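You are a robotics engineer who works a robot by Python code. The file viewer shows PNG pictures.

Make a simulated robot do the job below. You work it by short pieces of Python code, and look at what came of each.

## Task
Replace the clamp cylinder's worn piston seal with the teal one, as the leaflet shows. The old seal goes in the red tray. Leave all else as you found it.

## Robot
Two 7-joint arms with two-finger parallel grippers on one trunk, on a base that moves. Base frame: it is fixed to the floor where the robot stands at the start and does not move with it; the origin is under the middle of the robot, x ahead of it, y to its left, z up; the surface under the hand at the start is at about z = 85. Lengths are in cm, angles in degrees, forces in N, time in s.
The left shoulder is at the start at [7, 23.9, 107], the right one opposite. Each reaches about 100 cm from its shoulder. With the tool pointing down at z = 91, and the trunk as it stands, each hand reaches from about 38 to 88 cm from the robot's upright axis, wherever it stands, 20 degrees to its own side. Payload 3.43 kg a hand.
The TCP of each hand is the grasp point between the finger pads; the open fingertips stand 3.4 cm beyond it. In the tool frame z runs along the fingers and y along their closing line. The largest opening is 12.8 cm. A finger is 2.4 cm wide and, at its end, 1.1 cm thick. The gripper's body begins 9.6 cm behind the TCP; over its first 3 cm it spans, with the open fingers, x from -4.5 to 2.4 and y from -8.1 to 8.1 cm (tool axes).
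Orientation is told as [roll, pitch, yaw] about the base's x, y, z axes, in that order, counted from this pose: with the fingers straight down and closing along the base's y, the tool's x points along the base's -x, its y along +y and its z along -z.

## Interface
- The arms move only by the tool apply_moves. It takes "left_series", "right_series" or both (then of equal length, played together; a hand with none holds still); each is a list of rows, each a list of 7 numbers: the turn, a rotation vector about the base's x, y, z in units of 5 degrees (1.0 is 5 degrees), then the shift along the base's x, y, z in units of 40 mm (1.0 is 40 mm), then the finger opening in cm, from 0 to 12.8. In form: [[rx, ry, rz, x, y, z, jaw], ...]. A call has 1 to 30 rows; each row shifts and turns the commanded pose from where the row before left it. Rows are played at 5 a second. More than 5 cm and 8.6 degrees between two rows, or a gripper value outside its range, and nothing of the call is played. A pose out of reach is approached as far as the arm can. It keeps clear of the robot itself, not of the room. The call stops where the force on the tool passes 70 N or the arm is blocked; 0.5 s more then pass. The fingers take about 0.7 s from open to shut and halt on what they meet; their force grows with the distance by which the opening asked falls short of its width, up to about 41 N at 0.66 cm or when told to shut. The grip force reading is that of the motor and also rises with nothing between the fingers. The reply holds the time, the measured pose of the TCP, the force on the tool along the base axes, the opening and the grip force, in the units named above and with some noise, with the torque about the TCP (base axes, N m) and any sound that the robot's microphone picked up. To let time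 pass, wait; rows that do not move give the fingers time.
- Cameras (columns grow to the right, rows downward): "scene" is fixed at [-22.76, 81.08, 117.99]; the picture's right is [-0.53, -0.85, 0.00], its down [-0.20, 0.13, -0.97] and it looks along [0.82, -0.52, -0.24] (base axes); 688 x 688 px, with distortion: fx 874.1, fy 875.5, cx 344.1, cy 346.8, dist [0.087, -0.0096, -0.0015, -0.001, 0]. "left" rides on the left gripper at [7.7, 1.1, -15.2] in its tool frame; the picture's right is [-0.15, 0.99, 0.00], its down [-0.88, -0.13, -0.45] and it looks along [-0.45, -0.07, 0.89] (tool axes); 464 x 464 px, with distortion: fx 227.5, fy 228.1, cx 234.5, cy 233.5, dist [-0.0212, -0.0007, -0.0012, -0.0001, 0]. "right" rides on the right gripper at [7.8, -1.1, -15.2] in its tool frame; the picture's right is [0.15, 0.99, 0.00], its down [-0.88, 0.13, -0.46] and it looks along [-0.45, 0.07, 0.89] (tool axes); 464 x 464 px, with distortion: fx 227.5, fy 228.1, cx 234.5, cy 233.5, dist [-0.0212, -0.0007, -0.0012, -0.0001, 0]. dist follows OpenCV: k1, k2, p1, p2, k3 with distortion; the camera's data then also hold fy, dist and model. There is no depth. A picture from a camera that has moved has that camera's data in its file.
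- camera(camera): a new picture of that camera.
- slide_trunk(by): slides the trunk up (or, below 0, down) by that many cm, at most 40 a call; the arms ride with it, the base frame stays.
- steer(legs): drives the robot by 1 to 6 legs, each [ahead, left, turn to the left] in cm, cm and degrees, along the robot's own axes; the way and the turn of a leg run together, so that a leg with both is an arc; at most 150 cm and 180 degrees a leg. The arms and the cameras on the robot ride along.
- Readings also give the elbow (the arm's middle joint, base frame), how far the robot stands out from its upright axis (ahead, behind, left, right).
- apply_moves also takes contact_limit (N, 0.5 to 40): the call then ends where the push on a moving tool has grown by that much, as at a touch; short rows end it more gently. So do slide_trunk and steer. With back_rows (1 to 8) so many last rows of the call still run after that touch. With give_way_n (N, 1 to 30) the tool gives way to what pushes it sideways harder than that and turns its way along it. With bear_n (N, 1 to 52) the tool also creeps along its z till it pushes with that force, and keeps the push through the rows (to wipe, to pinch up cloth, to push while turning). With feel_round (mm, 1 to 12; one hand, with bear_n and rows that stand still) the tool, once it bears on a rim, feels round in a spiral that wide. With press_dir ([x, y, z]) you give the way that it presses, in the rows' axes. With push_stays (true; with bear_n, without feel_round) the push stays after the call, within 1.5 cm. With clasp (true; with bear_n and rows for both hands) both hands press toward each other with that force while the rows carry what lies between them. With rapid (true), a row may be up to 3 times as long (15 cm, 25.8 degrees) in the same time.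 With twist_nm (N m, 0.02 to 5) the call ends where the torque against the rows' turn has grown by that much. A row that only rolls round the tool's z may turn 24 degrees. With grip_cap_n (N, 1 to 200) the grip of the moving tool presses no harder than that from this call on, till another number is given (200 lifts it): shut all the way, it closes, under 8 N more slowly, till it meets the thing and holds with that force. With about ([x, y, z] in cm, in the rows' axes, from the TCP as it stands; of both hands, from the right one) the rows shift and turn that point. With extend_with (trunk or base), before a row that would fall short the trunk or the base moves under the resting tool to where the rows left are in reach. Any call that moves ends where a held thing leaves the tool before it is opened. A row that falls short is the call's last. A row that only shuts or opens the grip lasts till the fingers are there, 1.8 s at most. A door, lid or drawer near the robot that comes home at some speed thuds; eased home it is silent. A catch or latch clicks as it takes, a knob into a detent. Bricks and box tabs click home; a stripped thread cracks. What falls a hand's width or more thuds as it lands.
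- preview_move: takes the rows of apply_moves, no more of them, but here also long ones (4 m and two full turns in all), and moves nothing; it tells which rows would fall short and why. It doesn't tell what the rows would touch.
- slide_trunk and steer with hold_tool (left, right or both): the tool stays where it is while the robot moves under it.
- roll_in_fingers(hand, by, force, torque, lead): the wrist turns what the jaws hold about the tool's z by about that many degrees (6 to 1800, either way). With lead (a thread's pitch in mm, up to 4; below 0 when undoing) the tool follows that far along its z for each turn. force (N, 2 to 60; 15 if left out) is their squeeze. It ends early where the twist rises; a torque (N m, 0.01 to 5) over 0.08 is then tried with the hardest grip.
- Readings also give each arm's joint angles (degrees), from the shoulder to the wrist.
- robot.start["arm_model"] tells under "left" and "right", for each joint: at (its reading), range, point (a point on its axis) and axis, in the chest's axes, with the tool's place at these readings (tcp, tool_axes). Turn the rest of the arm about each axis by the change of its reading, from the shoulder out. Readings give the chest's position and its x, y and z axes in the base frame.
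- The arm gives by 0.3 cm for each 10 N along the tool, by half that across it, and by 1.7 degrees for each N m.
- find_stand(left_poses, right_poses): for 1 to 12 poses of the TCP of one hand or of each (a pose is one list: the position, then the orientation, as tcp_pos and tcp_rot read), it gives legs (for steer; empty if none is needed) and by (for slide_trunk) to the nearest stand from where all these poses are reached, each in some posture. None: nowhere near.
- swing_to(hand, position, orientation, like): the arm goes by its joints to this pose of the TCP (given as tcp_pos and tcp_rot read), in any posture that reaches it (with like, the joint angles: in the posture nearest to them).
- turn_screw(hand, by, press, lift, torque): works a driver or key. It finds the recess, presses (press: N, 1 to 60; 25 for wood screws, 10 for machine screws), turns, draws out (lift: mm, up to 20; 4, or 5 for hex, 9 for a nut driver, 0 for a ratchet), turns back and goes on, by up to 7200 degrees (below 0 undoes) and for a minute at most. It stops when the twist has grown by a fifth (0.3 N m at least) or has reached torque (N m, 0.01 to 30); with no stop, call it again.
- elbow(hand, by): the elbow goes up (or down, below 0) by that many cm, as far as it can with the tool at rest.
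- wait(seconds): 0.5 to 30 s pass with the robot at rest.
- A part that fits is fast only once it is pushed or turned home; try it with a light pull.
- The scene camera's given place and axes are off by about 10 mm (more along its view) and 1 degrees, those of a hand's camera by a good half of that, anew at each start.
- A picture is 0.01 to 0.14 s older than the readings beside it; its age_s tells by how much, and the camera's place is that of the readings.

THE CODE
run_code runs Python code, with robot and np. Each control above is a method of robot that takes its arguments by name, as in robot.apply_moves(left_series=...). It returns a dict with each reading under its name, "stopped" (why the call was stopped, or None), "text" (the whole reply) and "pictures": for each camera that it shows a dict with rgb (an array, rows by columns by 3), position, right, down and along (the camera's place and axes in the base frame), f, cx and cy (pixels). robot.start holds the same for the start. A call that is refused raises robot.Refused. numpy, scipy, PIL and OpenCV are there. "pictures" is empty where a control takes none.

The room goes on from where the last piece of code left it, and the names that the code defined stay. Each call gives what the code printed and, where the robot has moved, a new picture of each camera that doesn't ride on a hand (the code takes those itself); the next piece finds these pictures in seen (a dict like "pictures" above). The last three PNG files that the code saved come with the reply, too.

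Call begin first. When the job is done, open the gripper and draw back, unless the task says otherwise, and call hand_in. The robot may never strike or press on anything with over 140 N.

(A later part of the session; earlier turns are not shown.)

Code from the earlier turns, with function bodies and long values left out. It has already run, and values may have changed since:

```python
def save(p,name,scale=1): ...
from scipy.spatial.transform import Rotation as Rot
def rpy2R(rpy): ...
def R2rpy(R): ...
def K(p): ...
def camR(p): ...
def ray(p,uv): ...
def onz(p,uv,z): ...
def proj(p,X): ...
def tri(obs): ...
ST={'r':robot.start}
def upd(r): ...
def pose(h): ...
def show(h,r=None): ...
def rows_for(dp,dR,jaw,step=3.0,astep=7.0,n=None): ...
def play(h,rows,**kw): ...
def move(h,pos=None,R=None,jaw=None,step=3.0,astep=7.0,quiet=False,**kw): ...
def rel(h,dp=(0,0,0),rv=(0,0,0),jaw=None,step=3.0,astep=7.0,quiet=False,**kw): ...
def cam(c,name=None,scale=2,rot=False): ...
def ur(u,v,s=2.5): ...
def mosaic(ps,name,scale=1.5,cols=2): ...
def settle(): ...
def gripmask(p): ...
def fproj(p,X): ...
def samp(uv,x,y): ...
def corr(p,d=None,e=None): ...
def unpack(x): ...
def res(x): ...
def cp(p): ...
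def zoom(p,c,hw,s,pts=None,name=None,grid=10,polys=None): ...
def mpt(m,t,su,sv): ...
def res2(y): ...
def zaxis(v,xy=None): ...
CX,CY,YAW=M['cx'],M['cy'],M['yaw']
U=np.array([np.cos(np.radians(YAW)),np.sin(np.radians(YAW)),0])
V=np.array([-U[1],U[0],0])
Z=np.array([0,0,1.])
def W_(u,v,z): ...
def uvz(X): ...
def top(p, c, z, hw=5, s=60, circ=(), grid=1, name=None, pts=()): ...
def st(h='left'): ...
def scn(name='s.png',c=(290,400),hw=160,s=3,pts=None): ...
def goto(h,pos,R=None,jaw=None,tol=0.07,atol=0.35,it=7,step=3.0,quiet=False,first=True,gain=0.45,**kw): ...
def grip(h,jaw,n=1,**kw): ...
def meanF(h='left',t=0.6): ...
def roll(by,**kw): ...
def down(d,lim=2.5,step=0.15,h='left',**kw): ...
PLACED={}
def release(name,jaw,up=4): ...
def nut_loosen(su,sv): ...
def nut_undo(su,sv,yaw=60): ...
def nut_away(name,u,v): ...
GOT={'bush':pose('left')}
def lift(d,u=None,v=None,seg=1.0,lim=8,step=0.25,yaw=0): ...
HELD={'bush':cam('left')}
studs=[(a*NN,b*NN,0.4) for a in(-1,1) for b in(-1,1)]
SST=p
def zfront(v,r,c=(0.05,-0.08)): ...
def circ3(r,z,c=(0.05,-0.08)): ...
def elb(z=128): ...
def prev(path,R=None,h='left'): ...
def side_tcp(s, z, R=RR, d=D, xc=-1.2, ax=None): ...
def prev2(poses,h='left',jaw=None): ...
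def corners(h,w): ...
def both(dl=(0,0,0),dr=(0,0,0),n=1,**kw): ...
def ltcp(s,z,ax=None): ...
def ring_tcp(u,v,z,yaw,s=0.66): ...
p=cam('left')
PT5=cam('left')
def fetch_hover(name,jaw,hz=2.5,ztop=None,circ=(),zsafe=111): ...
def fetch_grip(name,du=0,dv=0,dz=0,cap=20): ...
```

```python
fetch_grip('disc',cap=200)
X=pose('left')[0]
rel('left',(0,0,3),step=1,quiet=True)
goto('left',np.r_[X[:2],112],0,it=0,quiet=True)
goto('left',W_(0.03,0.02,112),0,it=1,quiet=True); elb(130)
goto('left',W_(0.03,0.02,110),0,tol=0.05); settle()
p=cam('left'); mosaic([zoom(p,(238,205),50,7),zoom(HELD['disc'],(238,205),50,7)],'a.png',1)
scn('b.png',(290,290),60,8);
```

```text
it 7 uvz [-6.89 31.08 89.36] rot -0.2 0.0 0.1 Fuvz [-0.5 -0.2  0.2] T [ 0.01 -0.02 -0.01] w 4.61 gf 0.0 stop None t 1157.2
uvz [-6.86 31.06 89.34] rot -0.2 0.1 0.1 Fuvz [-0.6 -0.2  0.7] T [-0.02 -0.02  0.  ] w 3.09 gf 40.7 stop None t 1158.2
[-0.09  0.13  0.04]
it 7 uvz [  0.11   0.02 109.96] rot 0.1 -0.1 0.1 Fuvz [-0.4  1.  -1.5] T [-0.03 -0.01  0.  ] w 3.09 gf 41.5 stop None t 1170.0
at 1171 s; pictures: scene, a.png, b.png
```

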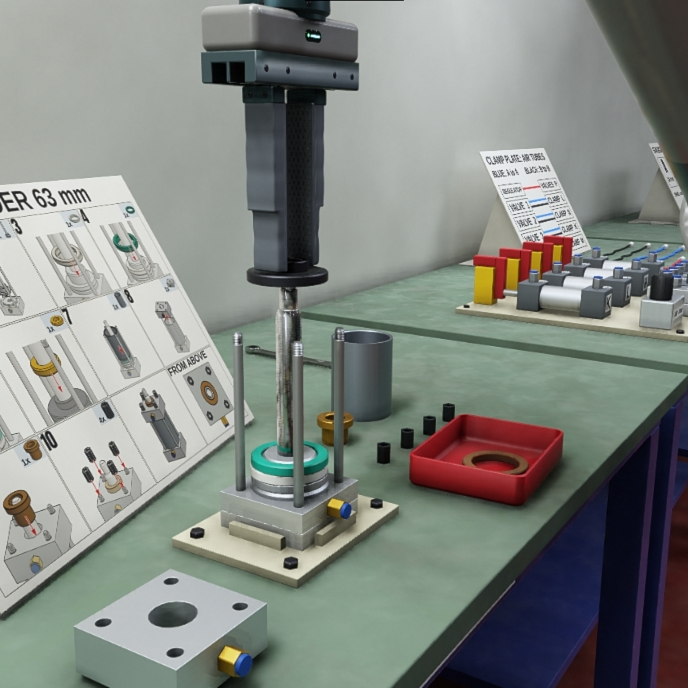

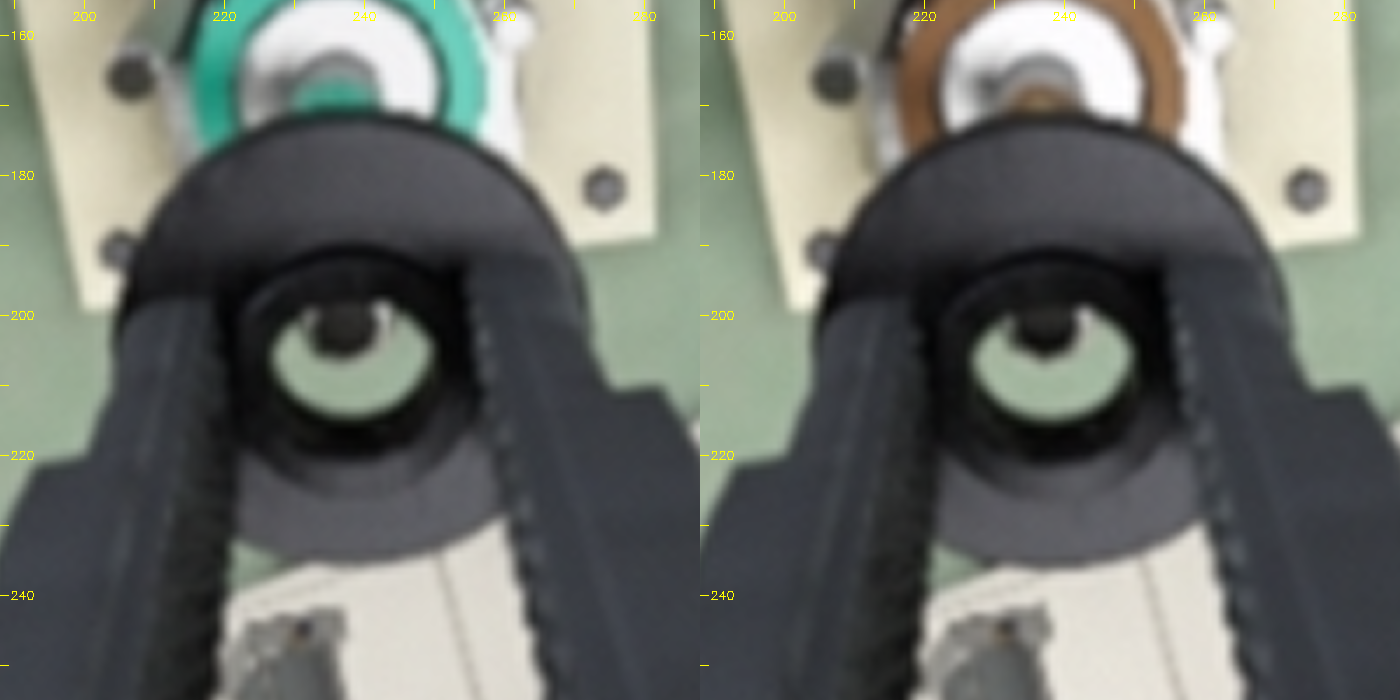

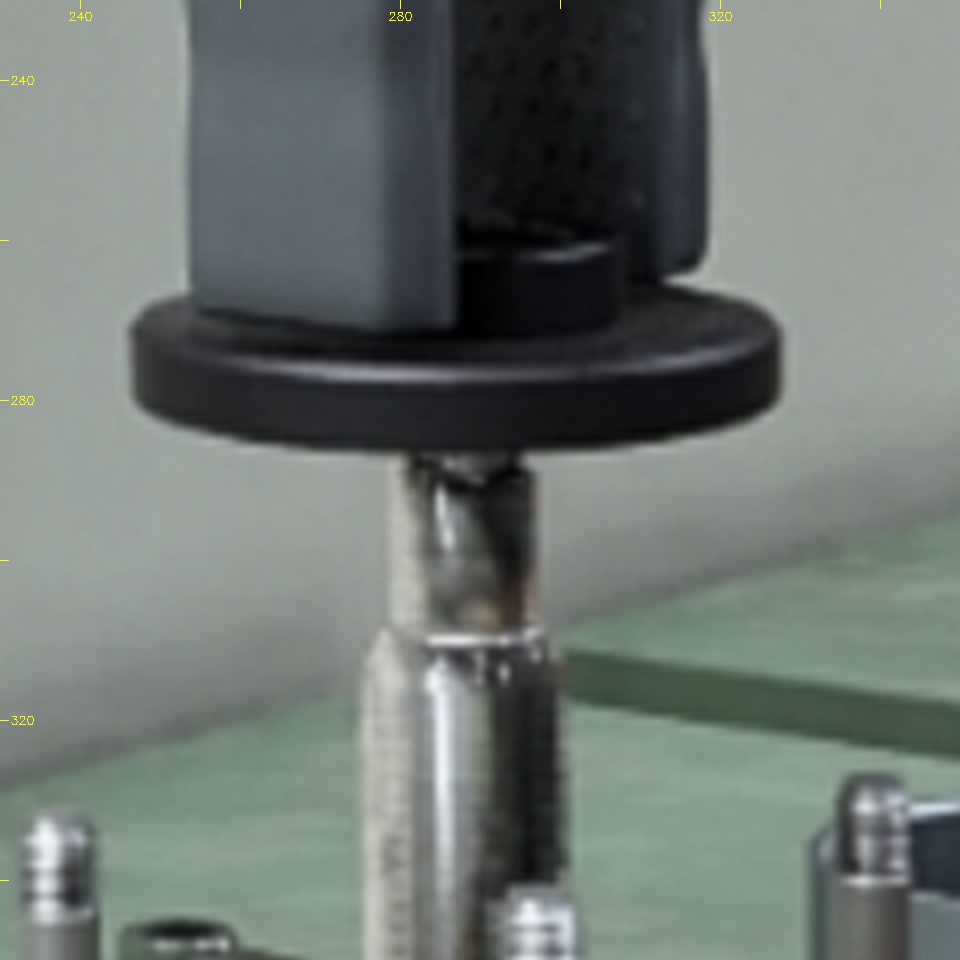

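```python
def sink(z1,u,v,seg=1.0,lim=4,step=0.25,g=0.35,yaw=0):
    Rt=rpy2R([0,0,YAW+yaw])
    while True:
        P,Rc=pose('left'); p=uvz(P); dz=min(seg,p[2]-z1)
        if dz<0.12: return ST['r']
        rv=Rot.from_matrix(Rt@Rc.T).as_rotvec(degrees=True)
        r=rel('left',g*((u-p[0])*U+(v-p[1])*V)-dz*Z,g*rv,step=step,quiet=True,contact_limit=lim)
        if not r['stopped']: st()
        else: print('STOP at',uvz(pose('left')[0])); return r
r=sink(106,0.02,-0.04,seg=0.8)
if not r['stopped']: r=sink(96.9,0.02,-0.03,seg=1.3)
scn('b.png',(290,440),70,7);
```

```text
uvz [ -0.03   0.04 109.19] rot 0.0 0.0 0.1 Fuvz [ 0.   0.  -0.6] T [ 0.01  0.   -0.02] w 3.09 gf 41.2 stop None t 1171.9
uvz [  0.07  -0.13 108.42] rot 0.0 0.0 0.1 Fuvz [-0.2  0.5 -1.7] T [0.01 0.   0.  ] w 3.09 gf 41.4 stop None t 1173.3
uvz [  0.09  -0.04 107.58] rot 0.2 0.0 0.1 Fuvz [ 0.8  0.6 -1.3] T [ 0.03  0.03 -0.02] w 3.09 gf 41.2 stop None t 1174.5
uvz [  0.03  -0.03 106.89] rot 0.1 -0.1 0.2 Fuvz [ 0.8 -1.2  0.6] T [-0.02 -0.01  0.03] w 3.09 gf 41.3 stop None t 1175.7
uvz [  0.     0.06 106.13] rot 0.1 -0.2 0.2 Fuvz [ 0.4 -1.3 -1.3] T [-0.02 -0.01  0.01] w 3.09 gf 41.1 stop None t 1176.9
uvz [  0.04   0.04 105.94] rot 0.0 -0.1 -0.2 Fuvz [ 0.5 -1.2  0.1] T [-0.03 -0.03 -0.01] w 3.09 gf 40.7 stop None t 1177.4
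uvz [ -0.05  -0.04 104.46] rot 0.1 -0.1 -0.3 Fuvz [ 0.5 -0.  -0.7] T [-0.05 -0.06  0.01] w 3.09 gf 41.3 stop None t 1179.1
uvz [  0.04  -0.01 103.26] rot -0.3 0.2 -0.0 Fuvz [ 0.5 -0.3  0.6] T [-0.05 -0.06  0.04] w 3.09 gf 41.3 stop None t 1180.8
uvz [  0.05   0.02 101.75] rot -0.3 0.3 -0.0 Fuvz [ 0.6  0.1 -0.4] T [-0.05 -0.01  0.01] w 3.09 gf 40.7 stop None t 1182.5
uvz [  0.11   0.05 100.56] rot -0.3 0.2 -0.0 Fuvz [ 0.1 -1.5 -0.6] T [-0.04 -0.06  0.  ] w 3.09 gf 40.5 stop None t 1184.1
uvz [ 0.03 -0.01 99.31] rot 0.1 -0.2 0.1 Fuvz [ 1.   0.4 -0.2] T [-0.01 -0.07  0.01] w 3.09 gf 41.1 stop None t 1185.7
uvz [-0.05 -0.08 97.97] rot 0.0 -0.1 -0.0 Fuvz [-0.5 -0.1  0.6] T [-0.01 -0.03 -0.01] w 3.09 gf 41.2 stop None t 1187.2
uvz [ 0.05 -0.03 96.8 ] rot 0.1 -0.1 0.1 Fuvz [-1.2 -0.7 -0.9] T [ 0.04 -0.01 -0.02] w 3.09 gf 40.8 stop None t 1188.9
at 1189 s; pictures: scene, b.png
```

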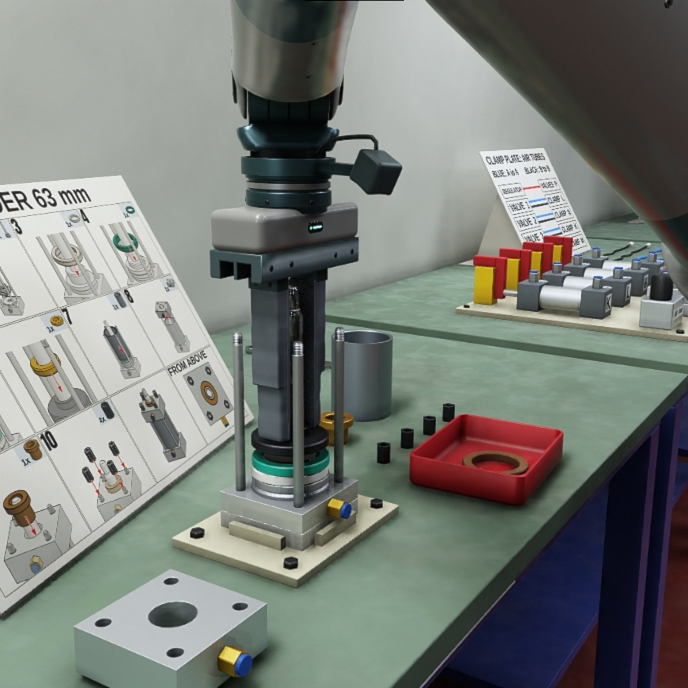

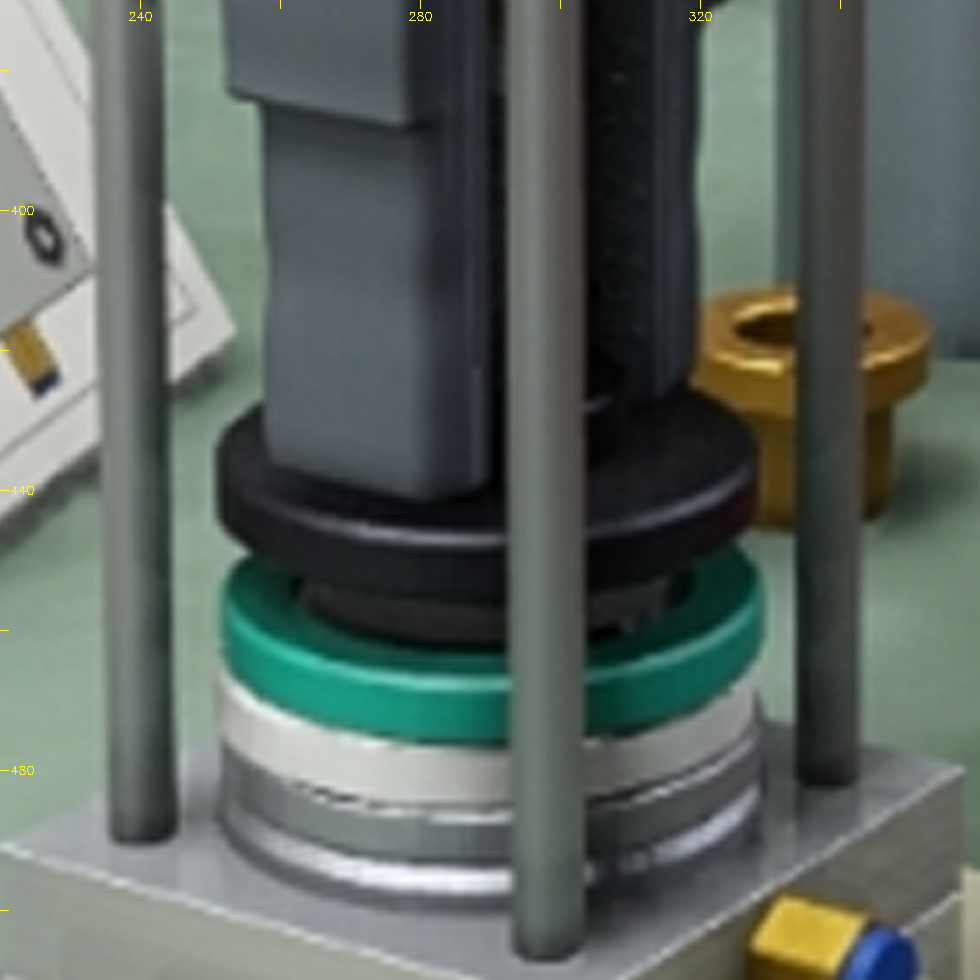

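```python
def extra(r):
    L=r['text'].split('\n'); i=[k for k,l in enumerate(L) if l.startswith('chest axes')][0]; return L[i+1:]
for i in range(16):
    r=rel('left',(0,0,-0.12),quiet=True); print(uvz(r['left_tcp_pos']),r['left_contact_force'],extra(r))
    if r['stopped'] or r['left_contact_force'][2]>26: break
print(meanF())
scn('b.png',(290,460),60,8);
```

```text
[ 0.01  0.1  96.73] [-0.5, -1.4, -0.1] []
[-0.    0.02 96.55] [-0.1, -0.1, -0.6] []
[-0.06 -0.01 96.64] [0.4, 0.5, -0.5] []
[-0.02 -0.11 96.48] [0.9, -0.7, -0.5] []
[-0.1   0.09 96.24] [-0.1, -0.2, -0.5] []
[-0.16  0.12 96.19] [0.5, 0.3, -1.0] []
[ 0.01  0.1  96.06] [0.3, 0.6, -0.3] []
[-0.11  0.1  95.99] [1.3, 0.6, 0.2] []
[-0.11  0.1  95.98] [1.6, 0.9, 4.9] ['heard: snap']
[-0.08  0.07 96.02] [0.4, 1.8, 7.6] []
[-0.08  0.07 96.02] [-1.8, 0.7, 11.0] []
[-0.08  0.07 96.01] [-0.2, 2.5, 12.1] []
[-0.08  0.06 96.01] [-0.1, 1.8, 16.3] []
[-0.08  0.06 96.01] [-0.2, 1.3, 18.6] []
[-0.13 -0.05 95.99] [-3.3, 0.7, 19.5] []
[-0.11 -0.05 95.95] [-2.1, 1.1, 21.2] []
[-2.38  1.77 21.07]
at 1197 s; pictures: scene, b.png
```

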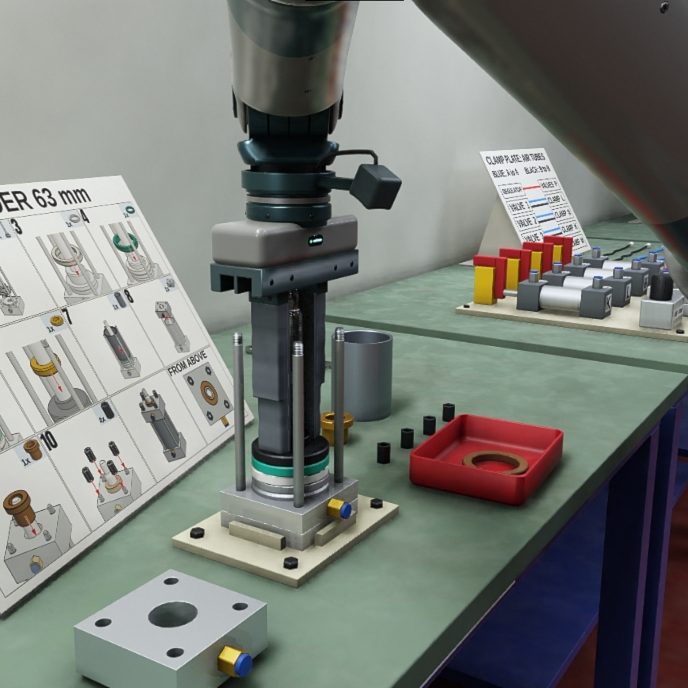

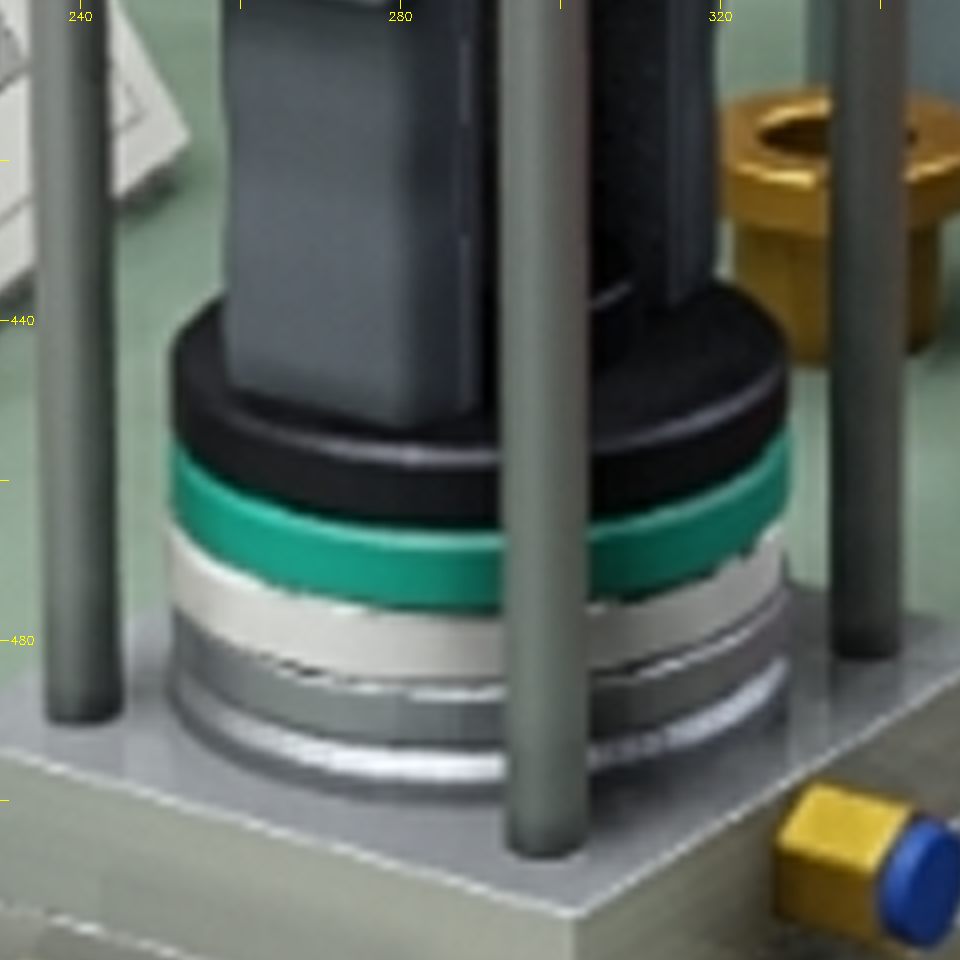

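```python
rel('left',(0,0,0.7),step=0.15,quiet=True);st()
for i in range(6):
    r=rel('left',(0,0,0.12),quiet=True); print(uvz(r['left_tcp_pos']),r['left_contact_force'],extra(r))
    if r['left_tcp_pos'][2]>96.15: break
print(meanF())
for i in range(8):
    r=rel('left',(0,0,-0.12),quiet=True); print(uvz(r['left_tcp_pos']),r['left_contact_force'],extra(r))
    if r['left_contact_force'][2]>0.5: break
grip('left',4.6,2)
r=lift(15,0,0,seg=3,lim=4,step=0.5)
scn('b.png',(290,460),60,8)
fetch_hover('bumper',5.6,2.0,85.75,(2.1,1.05));
```

```text
uvz [-0.11 -0.04 95.95] rot 0.1 -0.1 0.1 Fuvz [-2.5 -1.2  3.9] T [ 0.04 -0.04  0.03] w 3.11 gf 40.6 stop None t 1197.8
[-0.11 -0.04 95.95] [-0.8, -0.7, 2.0] []
[-0.11 -0.04 95.95] [0.4, 0.2, -1.3] []
[-0.08 -0.07 95.96] [-1.2, 0.3, -3.6] []
[ 0.09 -0.05 96.03] [-0.5, -0.3, -4.4] []
[ 0.04  0.04 96.19] [0.0, -0.4, -4.3] []
[-0.12 -0.01 -4.55]
[-0.01  0.07 96.01] [0.4, 0.1, -4.7] []
[-0.   -0.04 95.84] [0.2, 0.4, -4.6] []
[-0.01 -0.02 95.81] [0.4, 0.4, -3.2] []
[-0.01 -0.04 95.81] [-1.6, -0.4, 0.5] []
[-0.01 -0.04 95.81] [-1.8, 1.8, 2.5] []
uvz [ 0.02 -0.1  95.82] rot 0.1 0.2 0.1 Fuvz [-0.3  0.3  0.2] T [-0.01  0.    0.  ] w 4.56 gf 0.0 stop None t 1204.1
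uvz [ 0.08  0.04 98.72] rot 0.1 0.2 0.1 Fuvz [-1.   0.5  0.4] T [ 0.   -0.02 -0.02] w 4.56 gf 0.0 stop None t 1206.1
uvz [  0.01  -0.01 101.76] rot 0.1 0.2 0.1 Fuvz [-1.1  0.7  0. ] T [0.01 0.   0.03] w 4.56 gf 0.0 stop None t 1208.0
uvz [ -0.08   0.09 104.67] rot 0.0 0.2 0.1 Fuvz [-0.7 -0.1  0.1] T [0.   0.01 0.01] w 4.56 gf 0.1 stop None t 1209.9
uvz [  0.07  -0.06 107.57] rot 0.1 0.2 -0.0 Fuvz [ 0.4 -0.1  0. ] T [ 0.02 -0.01  0.04] w 4.56 gf 0.1 stop None t 1211.8
uvz [  0.15   0.03 110.72] rot 0.1 0.2 0.1 Fuvz [ 0.7  0.6 -0.4] T [-0.01 -0.03  0.01] w 4.56 gf 0.1 stop None t 1213.7
it 2 uvz [ 2.03 28.95 90.61] rot 0.2 0.0 0.1 Fuvz [-0.5  0.2 -0.2] T [ 0.05 -0.   -0.01] w 5.6 gf 0.0 stop None t 1220.3
at 1221 s; pictures: scene, b.png, a.png
```

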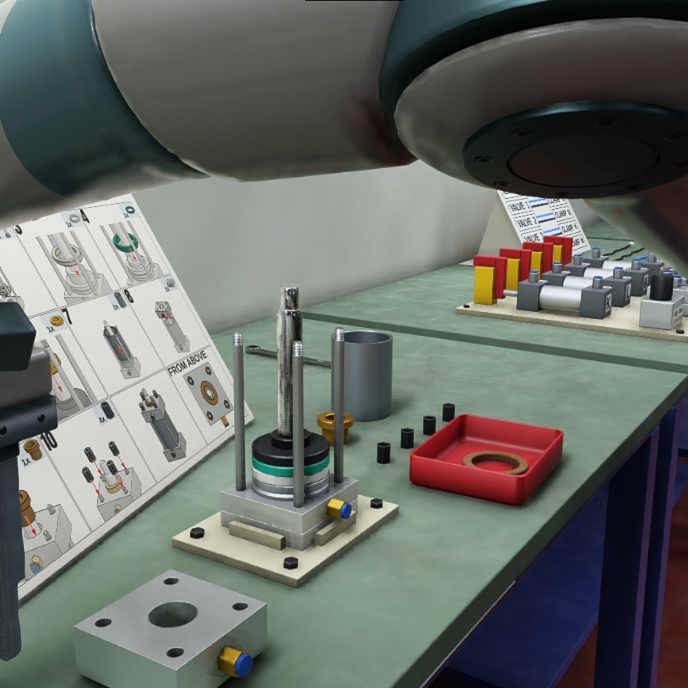

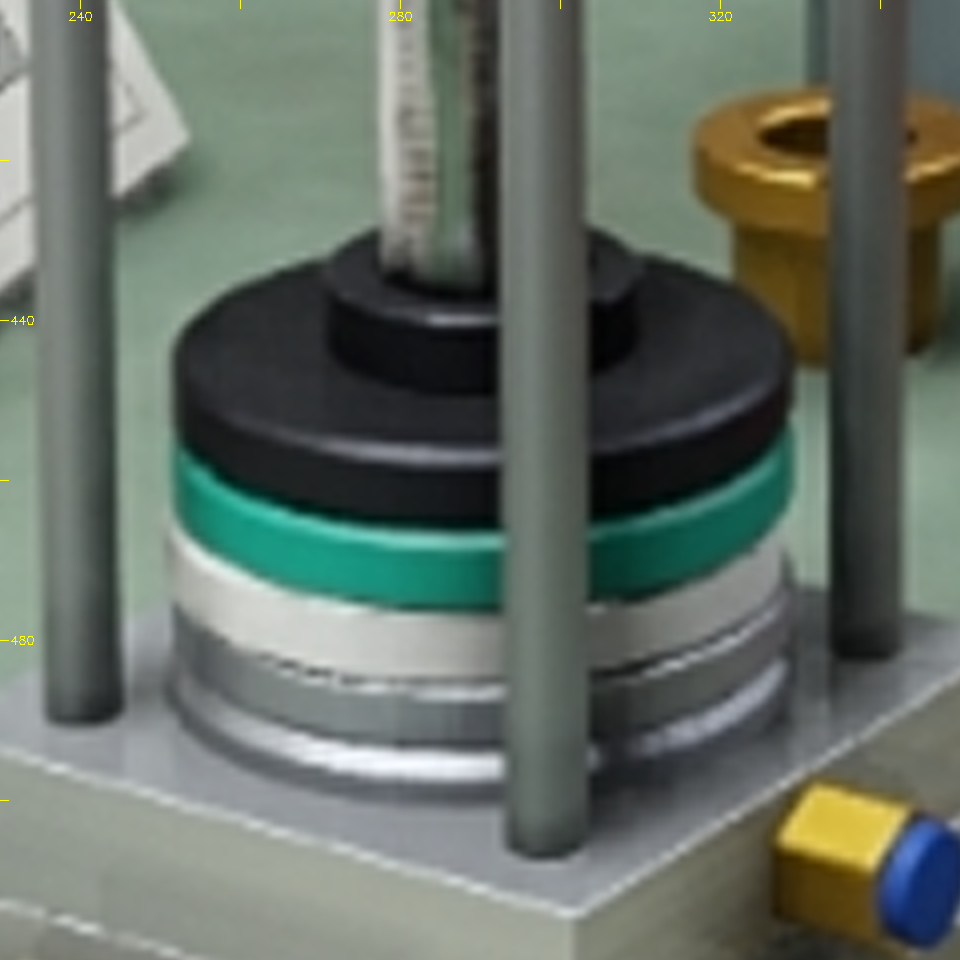

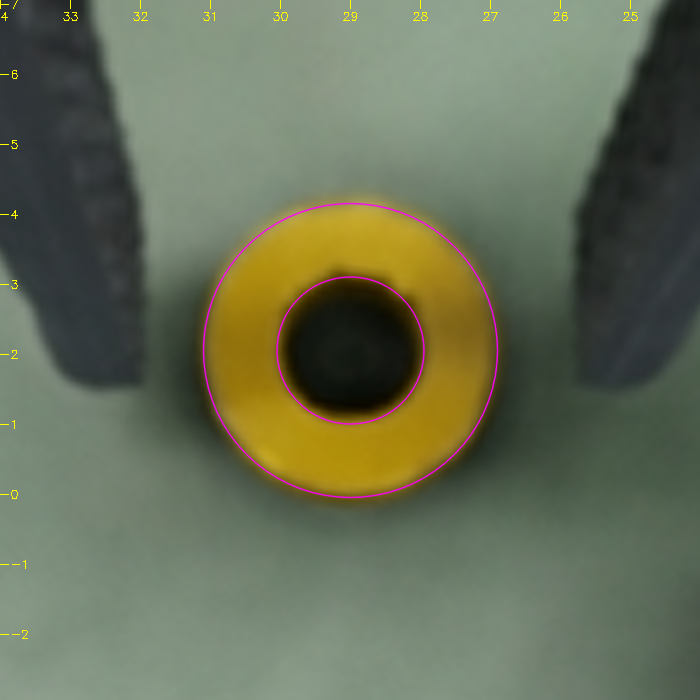

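```python
fetch_grip('bumper',dz=-0.05,cap=20)
X=pose('left')[0]
rel('left',(0,0,3),step=1,quiet=True)
goto('left',np.r_[X[:2],111],0,it=0,quiet=True)
goto('left',W_(0.0,-0.08,111),0,it=1,quiet=True); elb(130)
goto('left',W_(0.0,-0.08,109.2),0,tol=0.06); settle()
p=cam('left'); mosaic([zoom(p,(238,205),50,7),zoom(HELD['bumper'],(238,205),50,7)],'a.png',1)
r=sink(105.3,0.0,-0.08,seg=0.8,lim=3)
if not r['stopped']: r=sink(97.6,0.0,-0.06,seg=1.3,lim=3)
scn('b.png',(290,400),120,4);
```

```text
it 7 uvz [ 2.01 29.13 88.61] rot 0.0 0.3 -0.3 Fuvz [-0.4  0.2 -0.1] T [ 0.02 -0.03  0.01] w 5.6 gf 0.0 stop None t 1226.7
uvz [ 1.99 29.11 88.61] rot 0.1 0.4 -0.2 Fuvz [-0.6  0.3  0. ] T [0.04 0.   0.  ] w 4.11 gf 18.5 stop None t 1228.1
[-0.12 -0.11 -0.12]
it 3 uvz [  0.01  -0.08 109.2 ] rot -0.1 0.0 0.3 Fuvz [ 0.6  0.2 -0.2] T [ 0.   -0.02  0.  ] w 4.11 gf 19.1 stop None t 1237.4
uvz [  0.04  -0.24 108.38] rot 0.0 0.0 -0.1 Fuvz [ 0.2  0.4 -0.2] T [-0.    0.02  0.  ] w 4.11 gf 18.3 stop None t 1239.1
uvz [ -0.03   0.03 107.41] rot 0.0 0.0 -0.1 Fuvz [-0.4  0.3  0.4] T [ 0.02 -0.02 -0.01] w 4.11 gf 18.0 stop None t 1240.5
uvz [ -0.1   -0.24 106.7 ] rot 0.0 0.0 -0.1 Fuvz [ 1.1  0.6 -0.8] T [-0.03  0.01  0.01] w 4.11 gf 18.3 stop None t 1241.8
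uvz [  0.14  -0.05 106.04] rot -0.1 0.1 -0.1 Fuvz [-1.6 -0.8  0.3] T [-0.02 -0.    0.01] w 4.11 gf 19.0 stop None t 1242.9
uvz [  0.05   0.05 105.07] rot 0.1 -0.2 -0.1 Fuvz [ 1.3 -0.4  0.5] T [ 0.01  0.   -0.02] w 4.11 gf 18.3 stop None t 1243.9
uvz [ -0.01  -0.2  103.73] rot 0.1 0.0 0.3 Fuvz [-1.3  0.9 -0.2] T [0.02 0.   0.03] w 4.11 gf 17.8 stop None t 1245.7
uvz [ -0.09   0.08 102.49] rot 0.0 -0.1 0.3 Fuvz [0.4 0.  0.1] T [ 0.   -0.01 -0.01] w 4.11 gf 18.2 stop None t 1247.4
uvz [  0.13  -0.07 101.39] rot 0.1 -0.1 0.5 Fuvz [-0.7  0.6  0.9] T [ 0.05  0.02 -0.01] w 4.11 gf 18.0 stop None t 1249.0
uvz [-0.02 -0.08 99.92] rot 0.3 -0.1 -0.0 Fuvz [-0.6 -0.4  0.4] T [-0.01  0.02 -0.03] w 4.11 gf 18.1 stop None t 1250.7
uvz [-0.08  0.   98.6 ] rot 0.0 0.2 -0.1 Fuvz [ 1.1 -0.3  0. ] T [-0.02 -0.02 -0.01] w 4.11 gf 18.5 stop None t 1252.3
uvz [ 0.05 -0.13 97.71] rot 0.0 0.3 -0.1 Fuvz [0.8 0.3 0.1] T [ 0.04 -0.01 -0.01] w 4.11 gf 18.2 stop None t 1253.7
at 1254 s; pictures: scene, a.png, b.png
```

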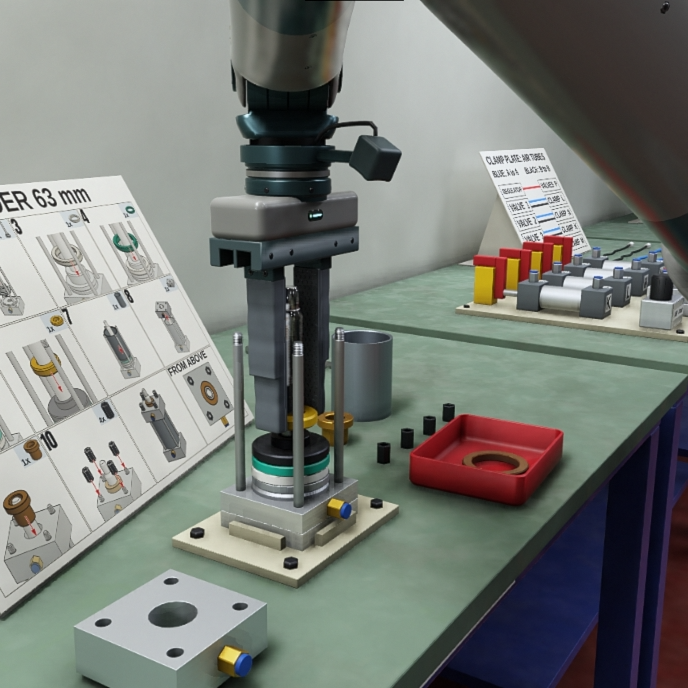

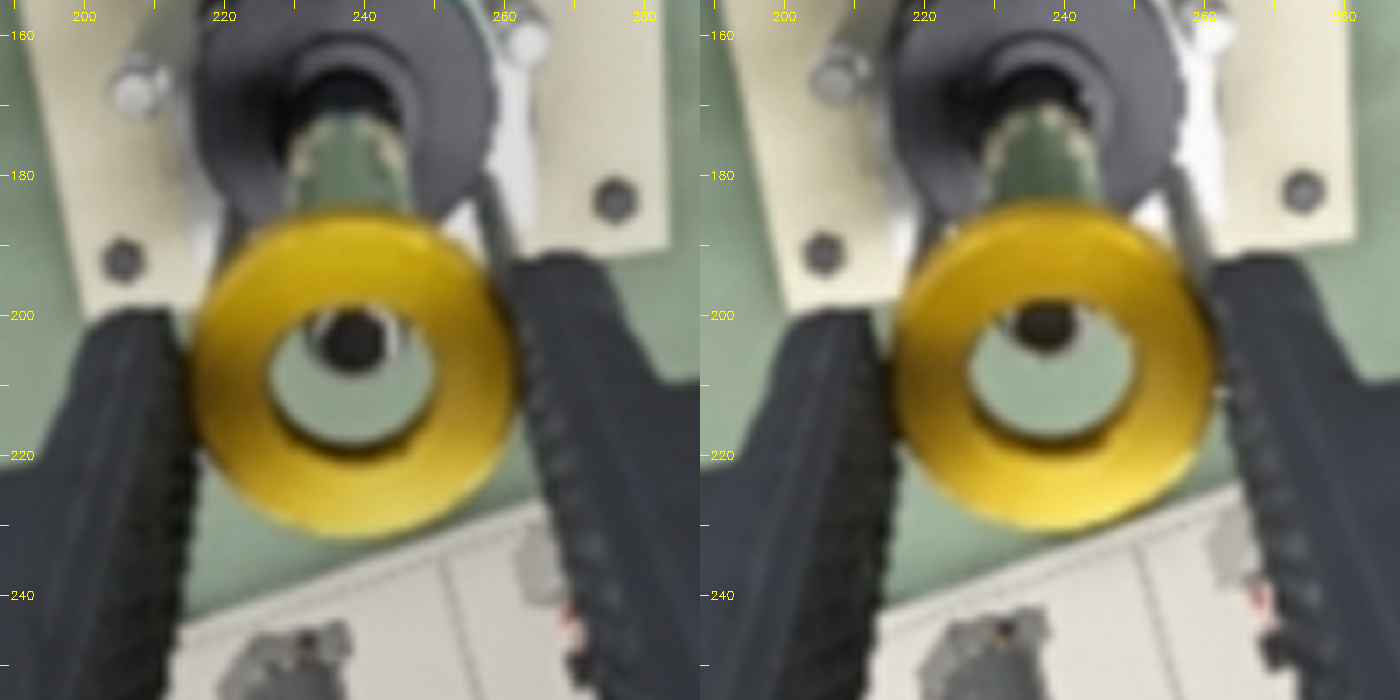

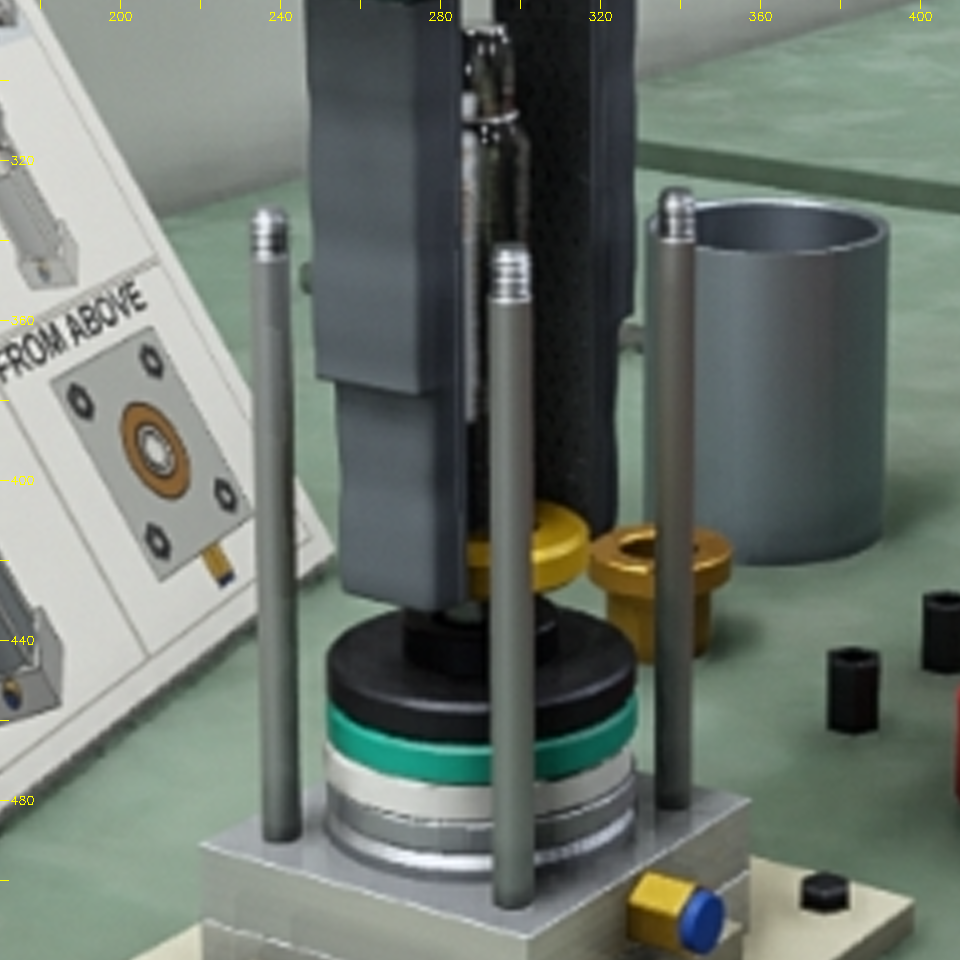

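```python
for i in range(12):
    r=rel('left',(0,0,-0.12),quiet=True); print(uvz(r['left_tcp_pos']),r['left_contact_force'],extra(r))
    if r['stopped'] or r['left_contact_force'][2]>6: break
rel('left',(0,0,0.15),quiet=True)
grip('left',5.6,2)
r=lift(14,0,-0.05,seg=3.5,lim=4,step=0.5)
p=scn('b.png',(290,450),60,8)
mosaic([zoom(p,(290,455),55,7),zoom(SST,(290,455),55,7)],'b.png',1)
fetch_hover('barrel',8.6,5.0,94.05,(3.5,3.15));print(ST['r']['left_elbow'],ST['r']['left_joint angles'])
```

```text
[-0.03 -0.18 97.67] [0.2, -0.3, -0.1] []
[ 0.01 -0.14 97.41] [0.1, 0.8, -0.1] []
[-0.1  -0.12 97.34] [0.5, 0.1, -0.8] []
[ 0.08 -0.09 97.06] [-0.1, 0.6, 0.5] []
[-0.04  0.02 96.99] [0.5, 0.2, -0.3] []
[ 0.08 -0.16 96.95] [0.5, 0.4, -0.3] []
[ 0.15 -0.1  96.8 ] [0.7, 0.0, 0.6] []
[ 0.14 -0.1  96.8 ] [-0.1, 0.7, 1.7] []
[ 0.14 -0.1  96.8 ] [0.5, 0.1, 4.0] []
[ 0.14 -0.1  96.79] [0.9, 0.7, 6.9] []
uvz [ 0.12 -0.07 96.81] rot -0.2 0.4 -0.1 Fuvz [1.  0.4 0.6] T [-0.   -0.01  0.  ] w 5.61 gf 0.1 stop None t 1259.8
uvz [ -0.07   0.02 100.13] rot -0.2 -0.1 -0.1 Fuvz [-0.1 -0.2 -1. ] T [-0.01 -0.   -0.01] w 5.61 gf 0.0 stop None t 1262.0
uvz [ -0.02  -0.16 103.65] rot -0.2 -0.1 -0.1 Fuvz [-0.  -0.1 -0.3] T [-0.03 -0.01  0.01] w 5.61 gf 0.0 stop None t 1264.0
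uvz [ -0.09  -0.16 107.1 ] rot -0.2 -0.1 -0.1 Fuvz [ 0.2  0.  -1.3] T [ 0.04  0.01 -0.03] w 5.61 gf 0.0 stop None t 1266.1
uvz [ -0.08  -0.03 110.72] rot -0.2 -0.1 -0.1 Fuvz [ 0.5 -0.9  0. ] T [0.02 0.   0.  ] w 5.61 gf 0.0 stop None t 1268.3
it 3 uvz [ 10.9  -28.94  99.04] rot -0.2 -0.1 -0.1 Fuvz [0.  0.1 0.1] T [-0.    0.02  0.02] w 8.6 gf 0.0 stop None t 1275.1
[32.97, 49.94, 128.17] [-46.1, 139.1, 53.1, 105.2, 119.7, -77.8, 75.1]
at 1276 s; pictures: scene, b.png, a.png
```

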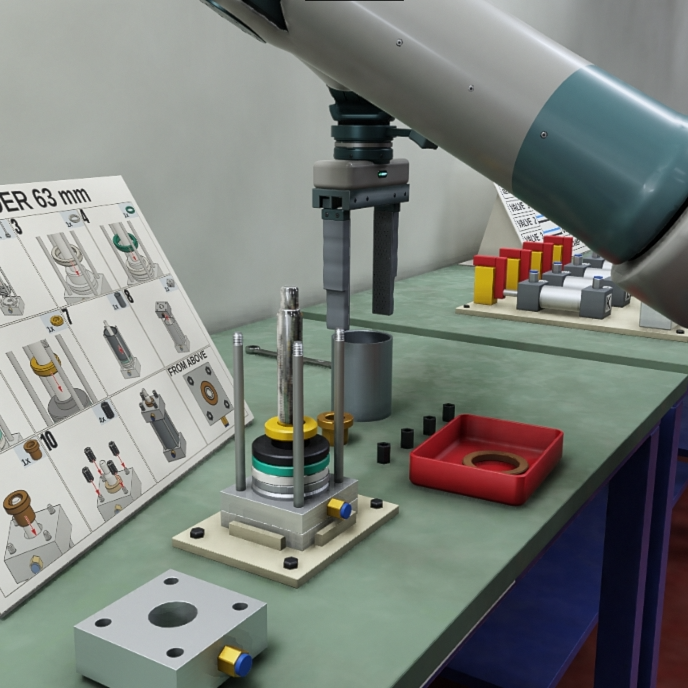

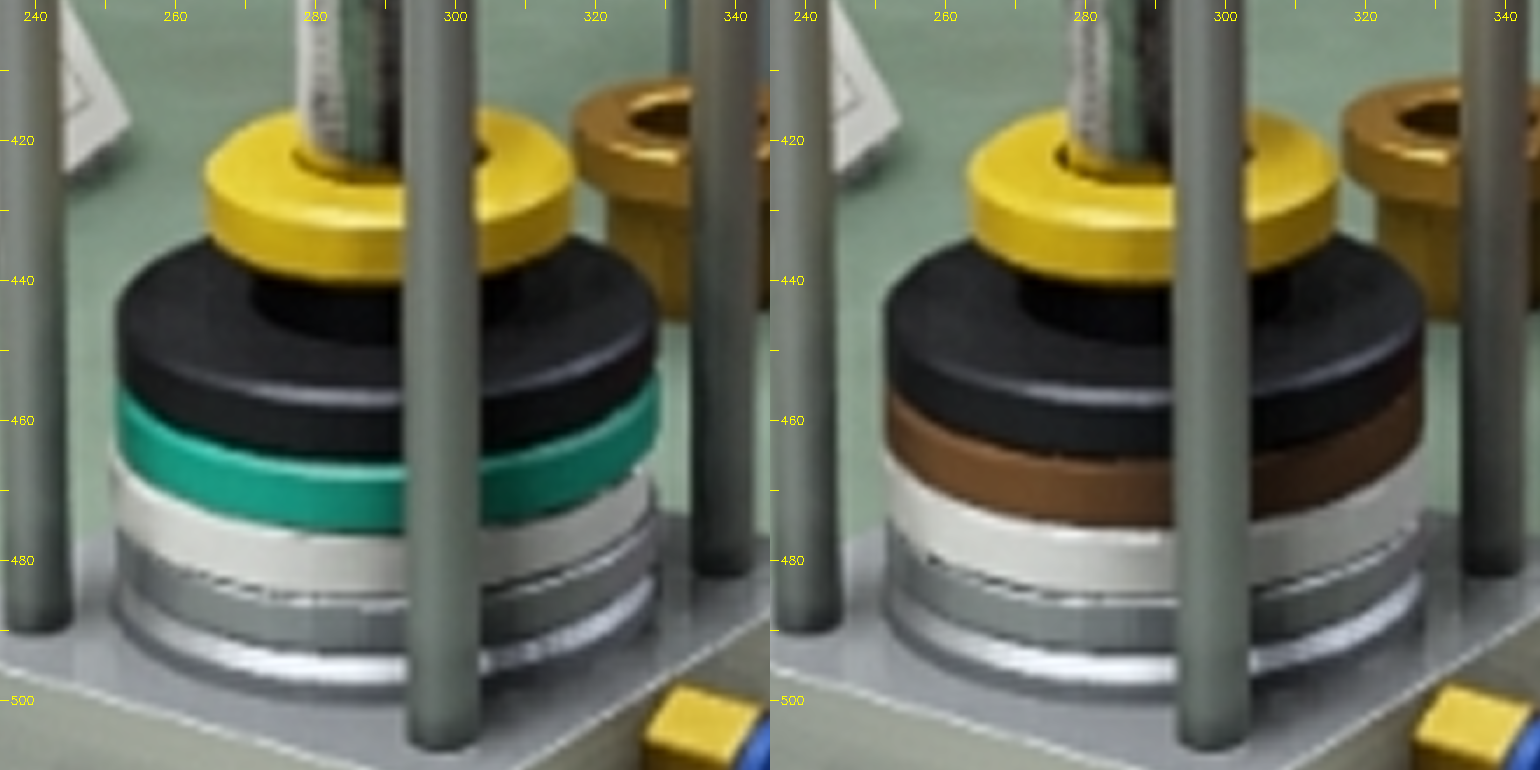

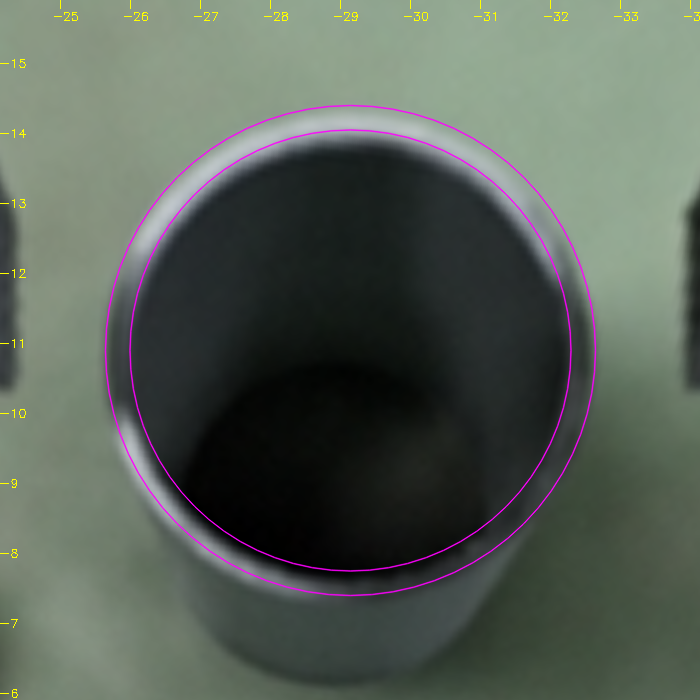

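```python
fetch_grip('barrel',du=-0.1,cap=30)
X=pose('left')[0]
rel('left',(0,0,3),step=1,quiet=True)
goto('left',np.r_[X[:2],116.5],0,it=0,quiet=True)
goto('left',W_(0.02,-0.04,116.5),0,it=1,quiet=True); elb(132)
goto('left',W_(0.02,-0.04,115),0,it=3,quiet=True)
goto('left',W_(0.02,-0.04,111.8),0,tol=0.05,atol=0.25,step=0.5,contact_limit=4); settle()
p=cam('left'); mosaic([zoom(p,(238,195),65,6),zoom(HELD['barrel'],(238,195),65,6)],'a.png',1)
scn('b.png',(290,310),80,6);
```

```text
it 7 uvz [ 10.87 -29.18  94.27] rot 0.3 0.3 0.3 Fuvz [0.3 0.5 0.3] T [-0.03 -0.03  0.  ] w 8.6 gf 0.0 stop None t 1282.1
uvz [ 10.87 -29.04  94.39] rot 0.0 0.2 0.2 Fuvz [-0.3  0.1  0.5] T [0.08 0.05 0.04] w 6.93 gf 24.3 stop None t 1283.5
[-0.46  0.12  0.14]
elbow [3.11, 57.42, 132.81] [15.7, 128.0, 8.7, 109.9, 134.0, -98.9, 46.0]
it 7 uvz [  0.03  -0.16 111.83] rot 0.2 0.0 -0.1 Fuvz [-0.5 -0.4 -1.9] T [ 0.01 -0.    0.  ] w 6.93 gf 24.3 stop None t 1300.8
at 1301 s; pictures: scene, a.png, b.png
```

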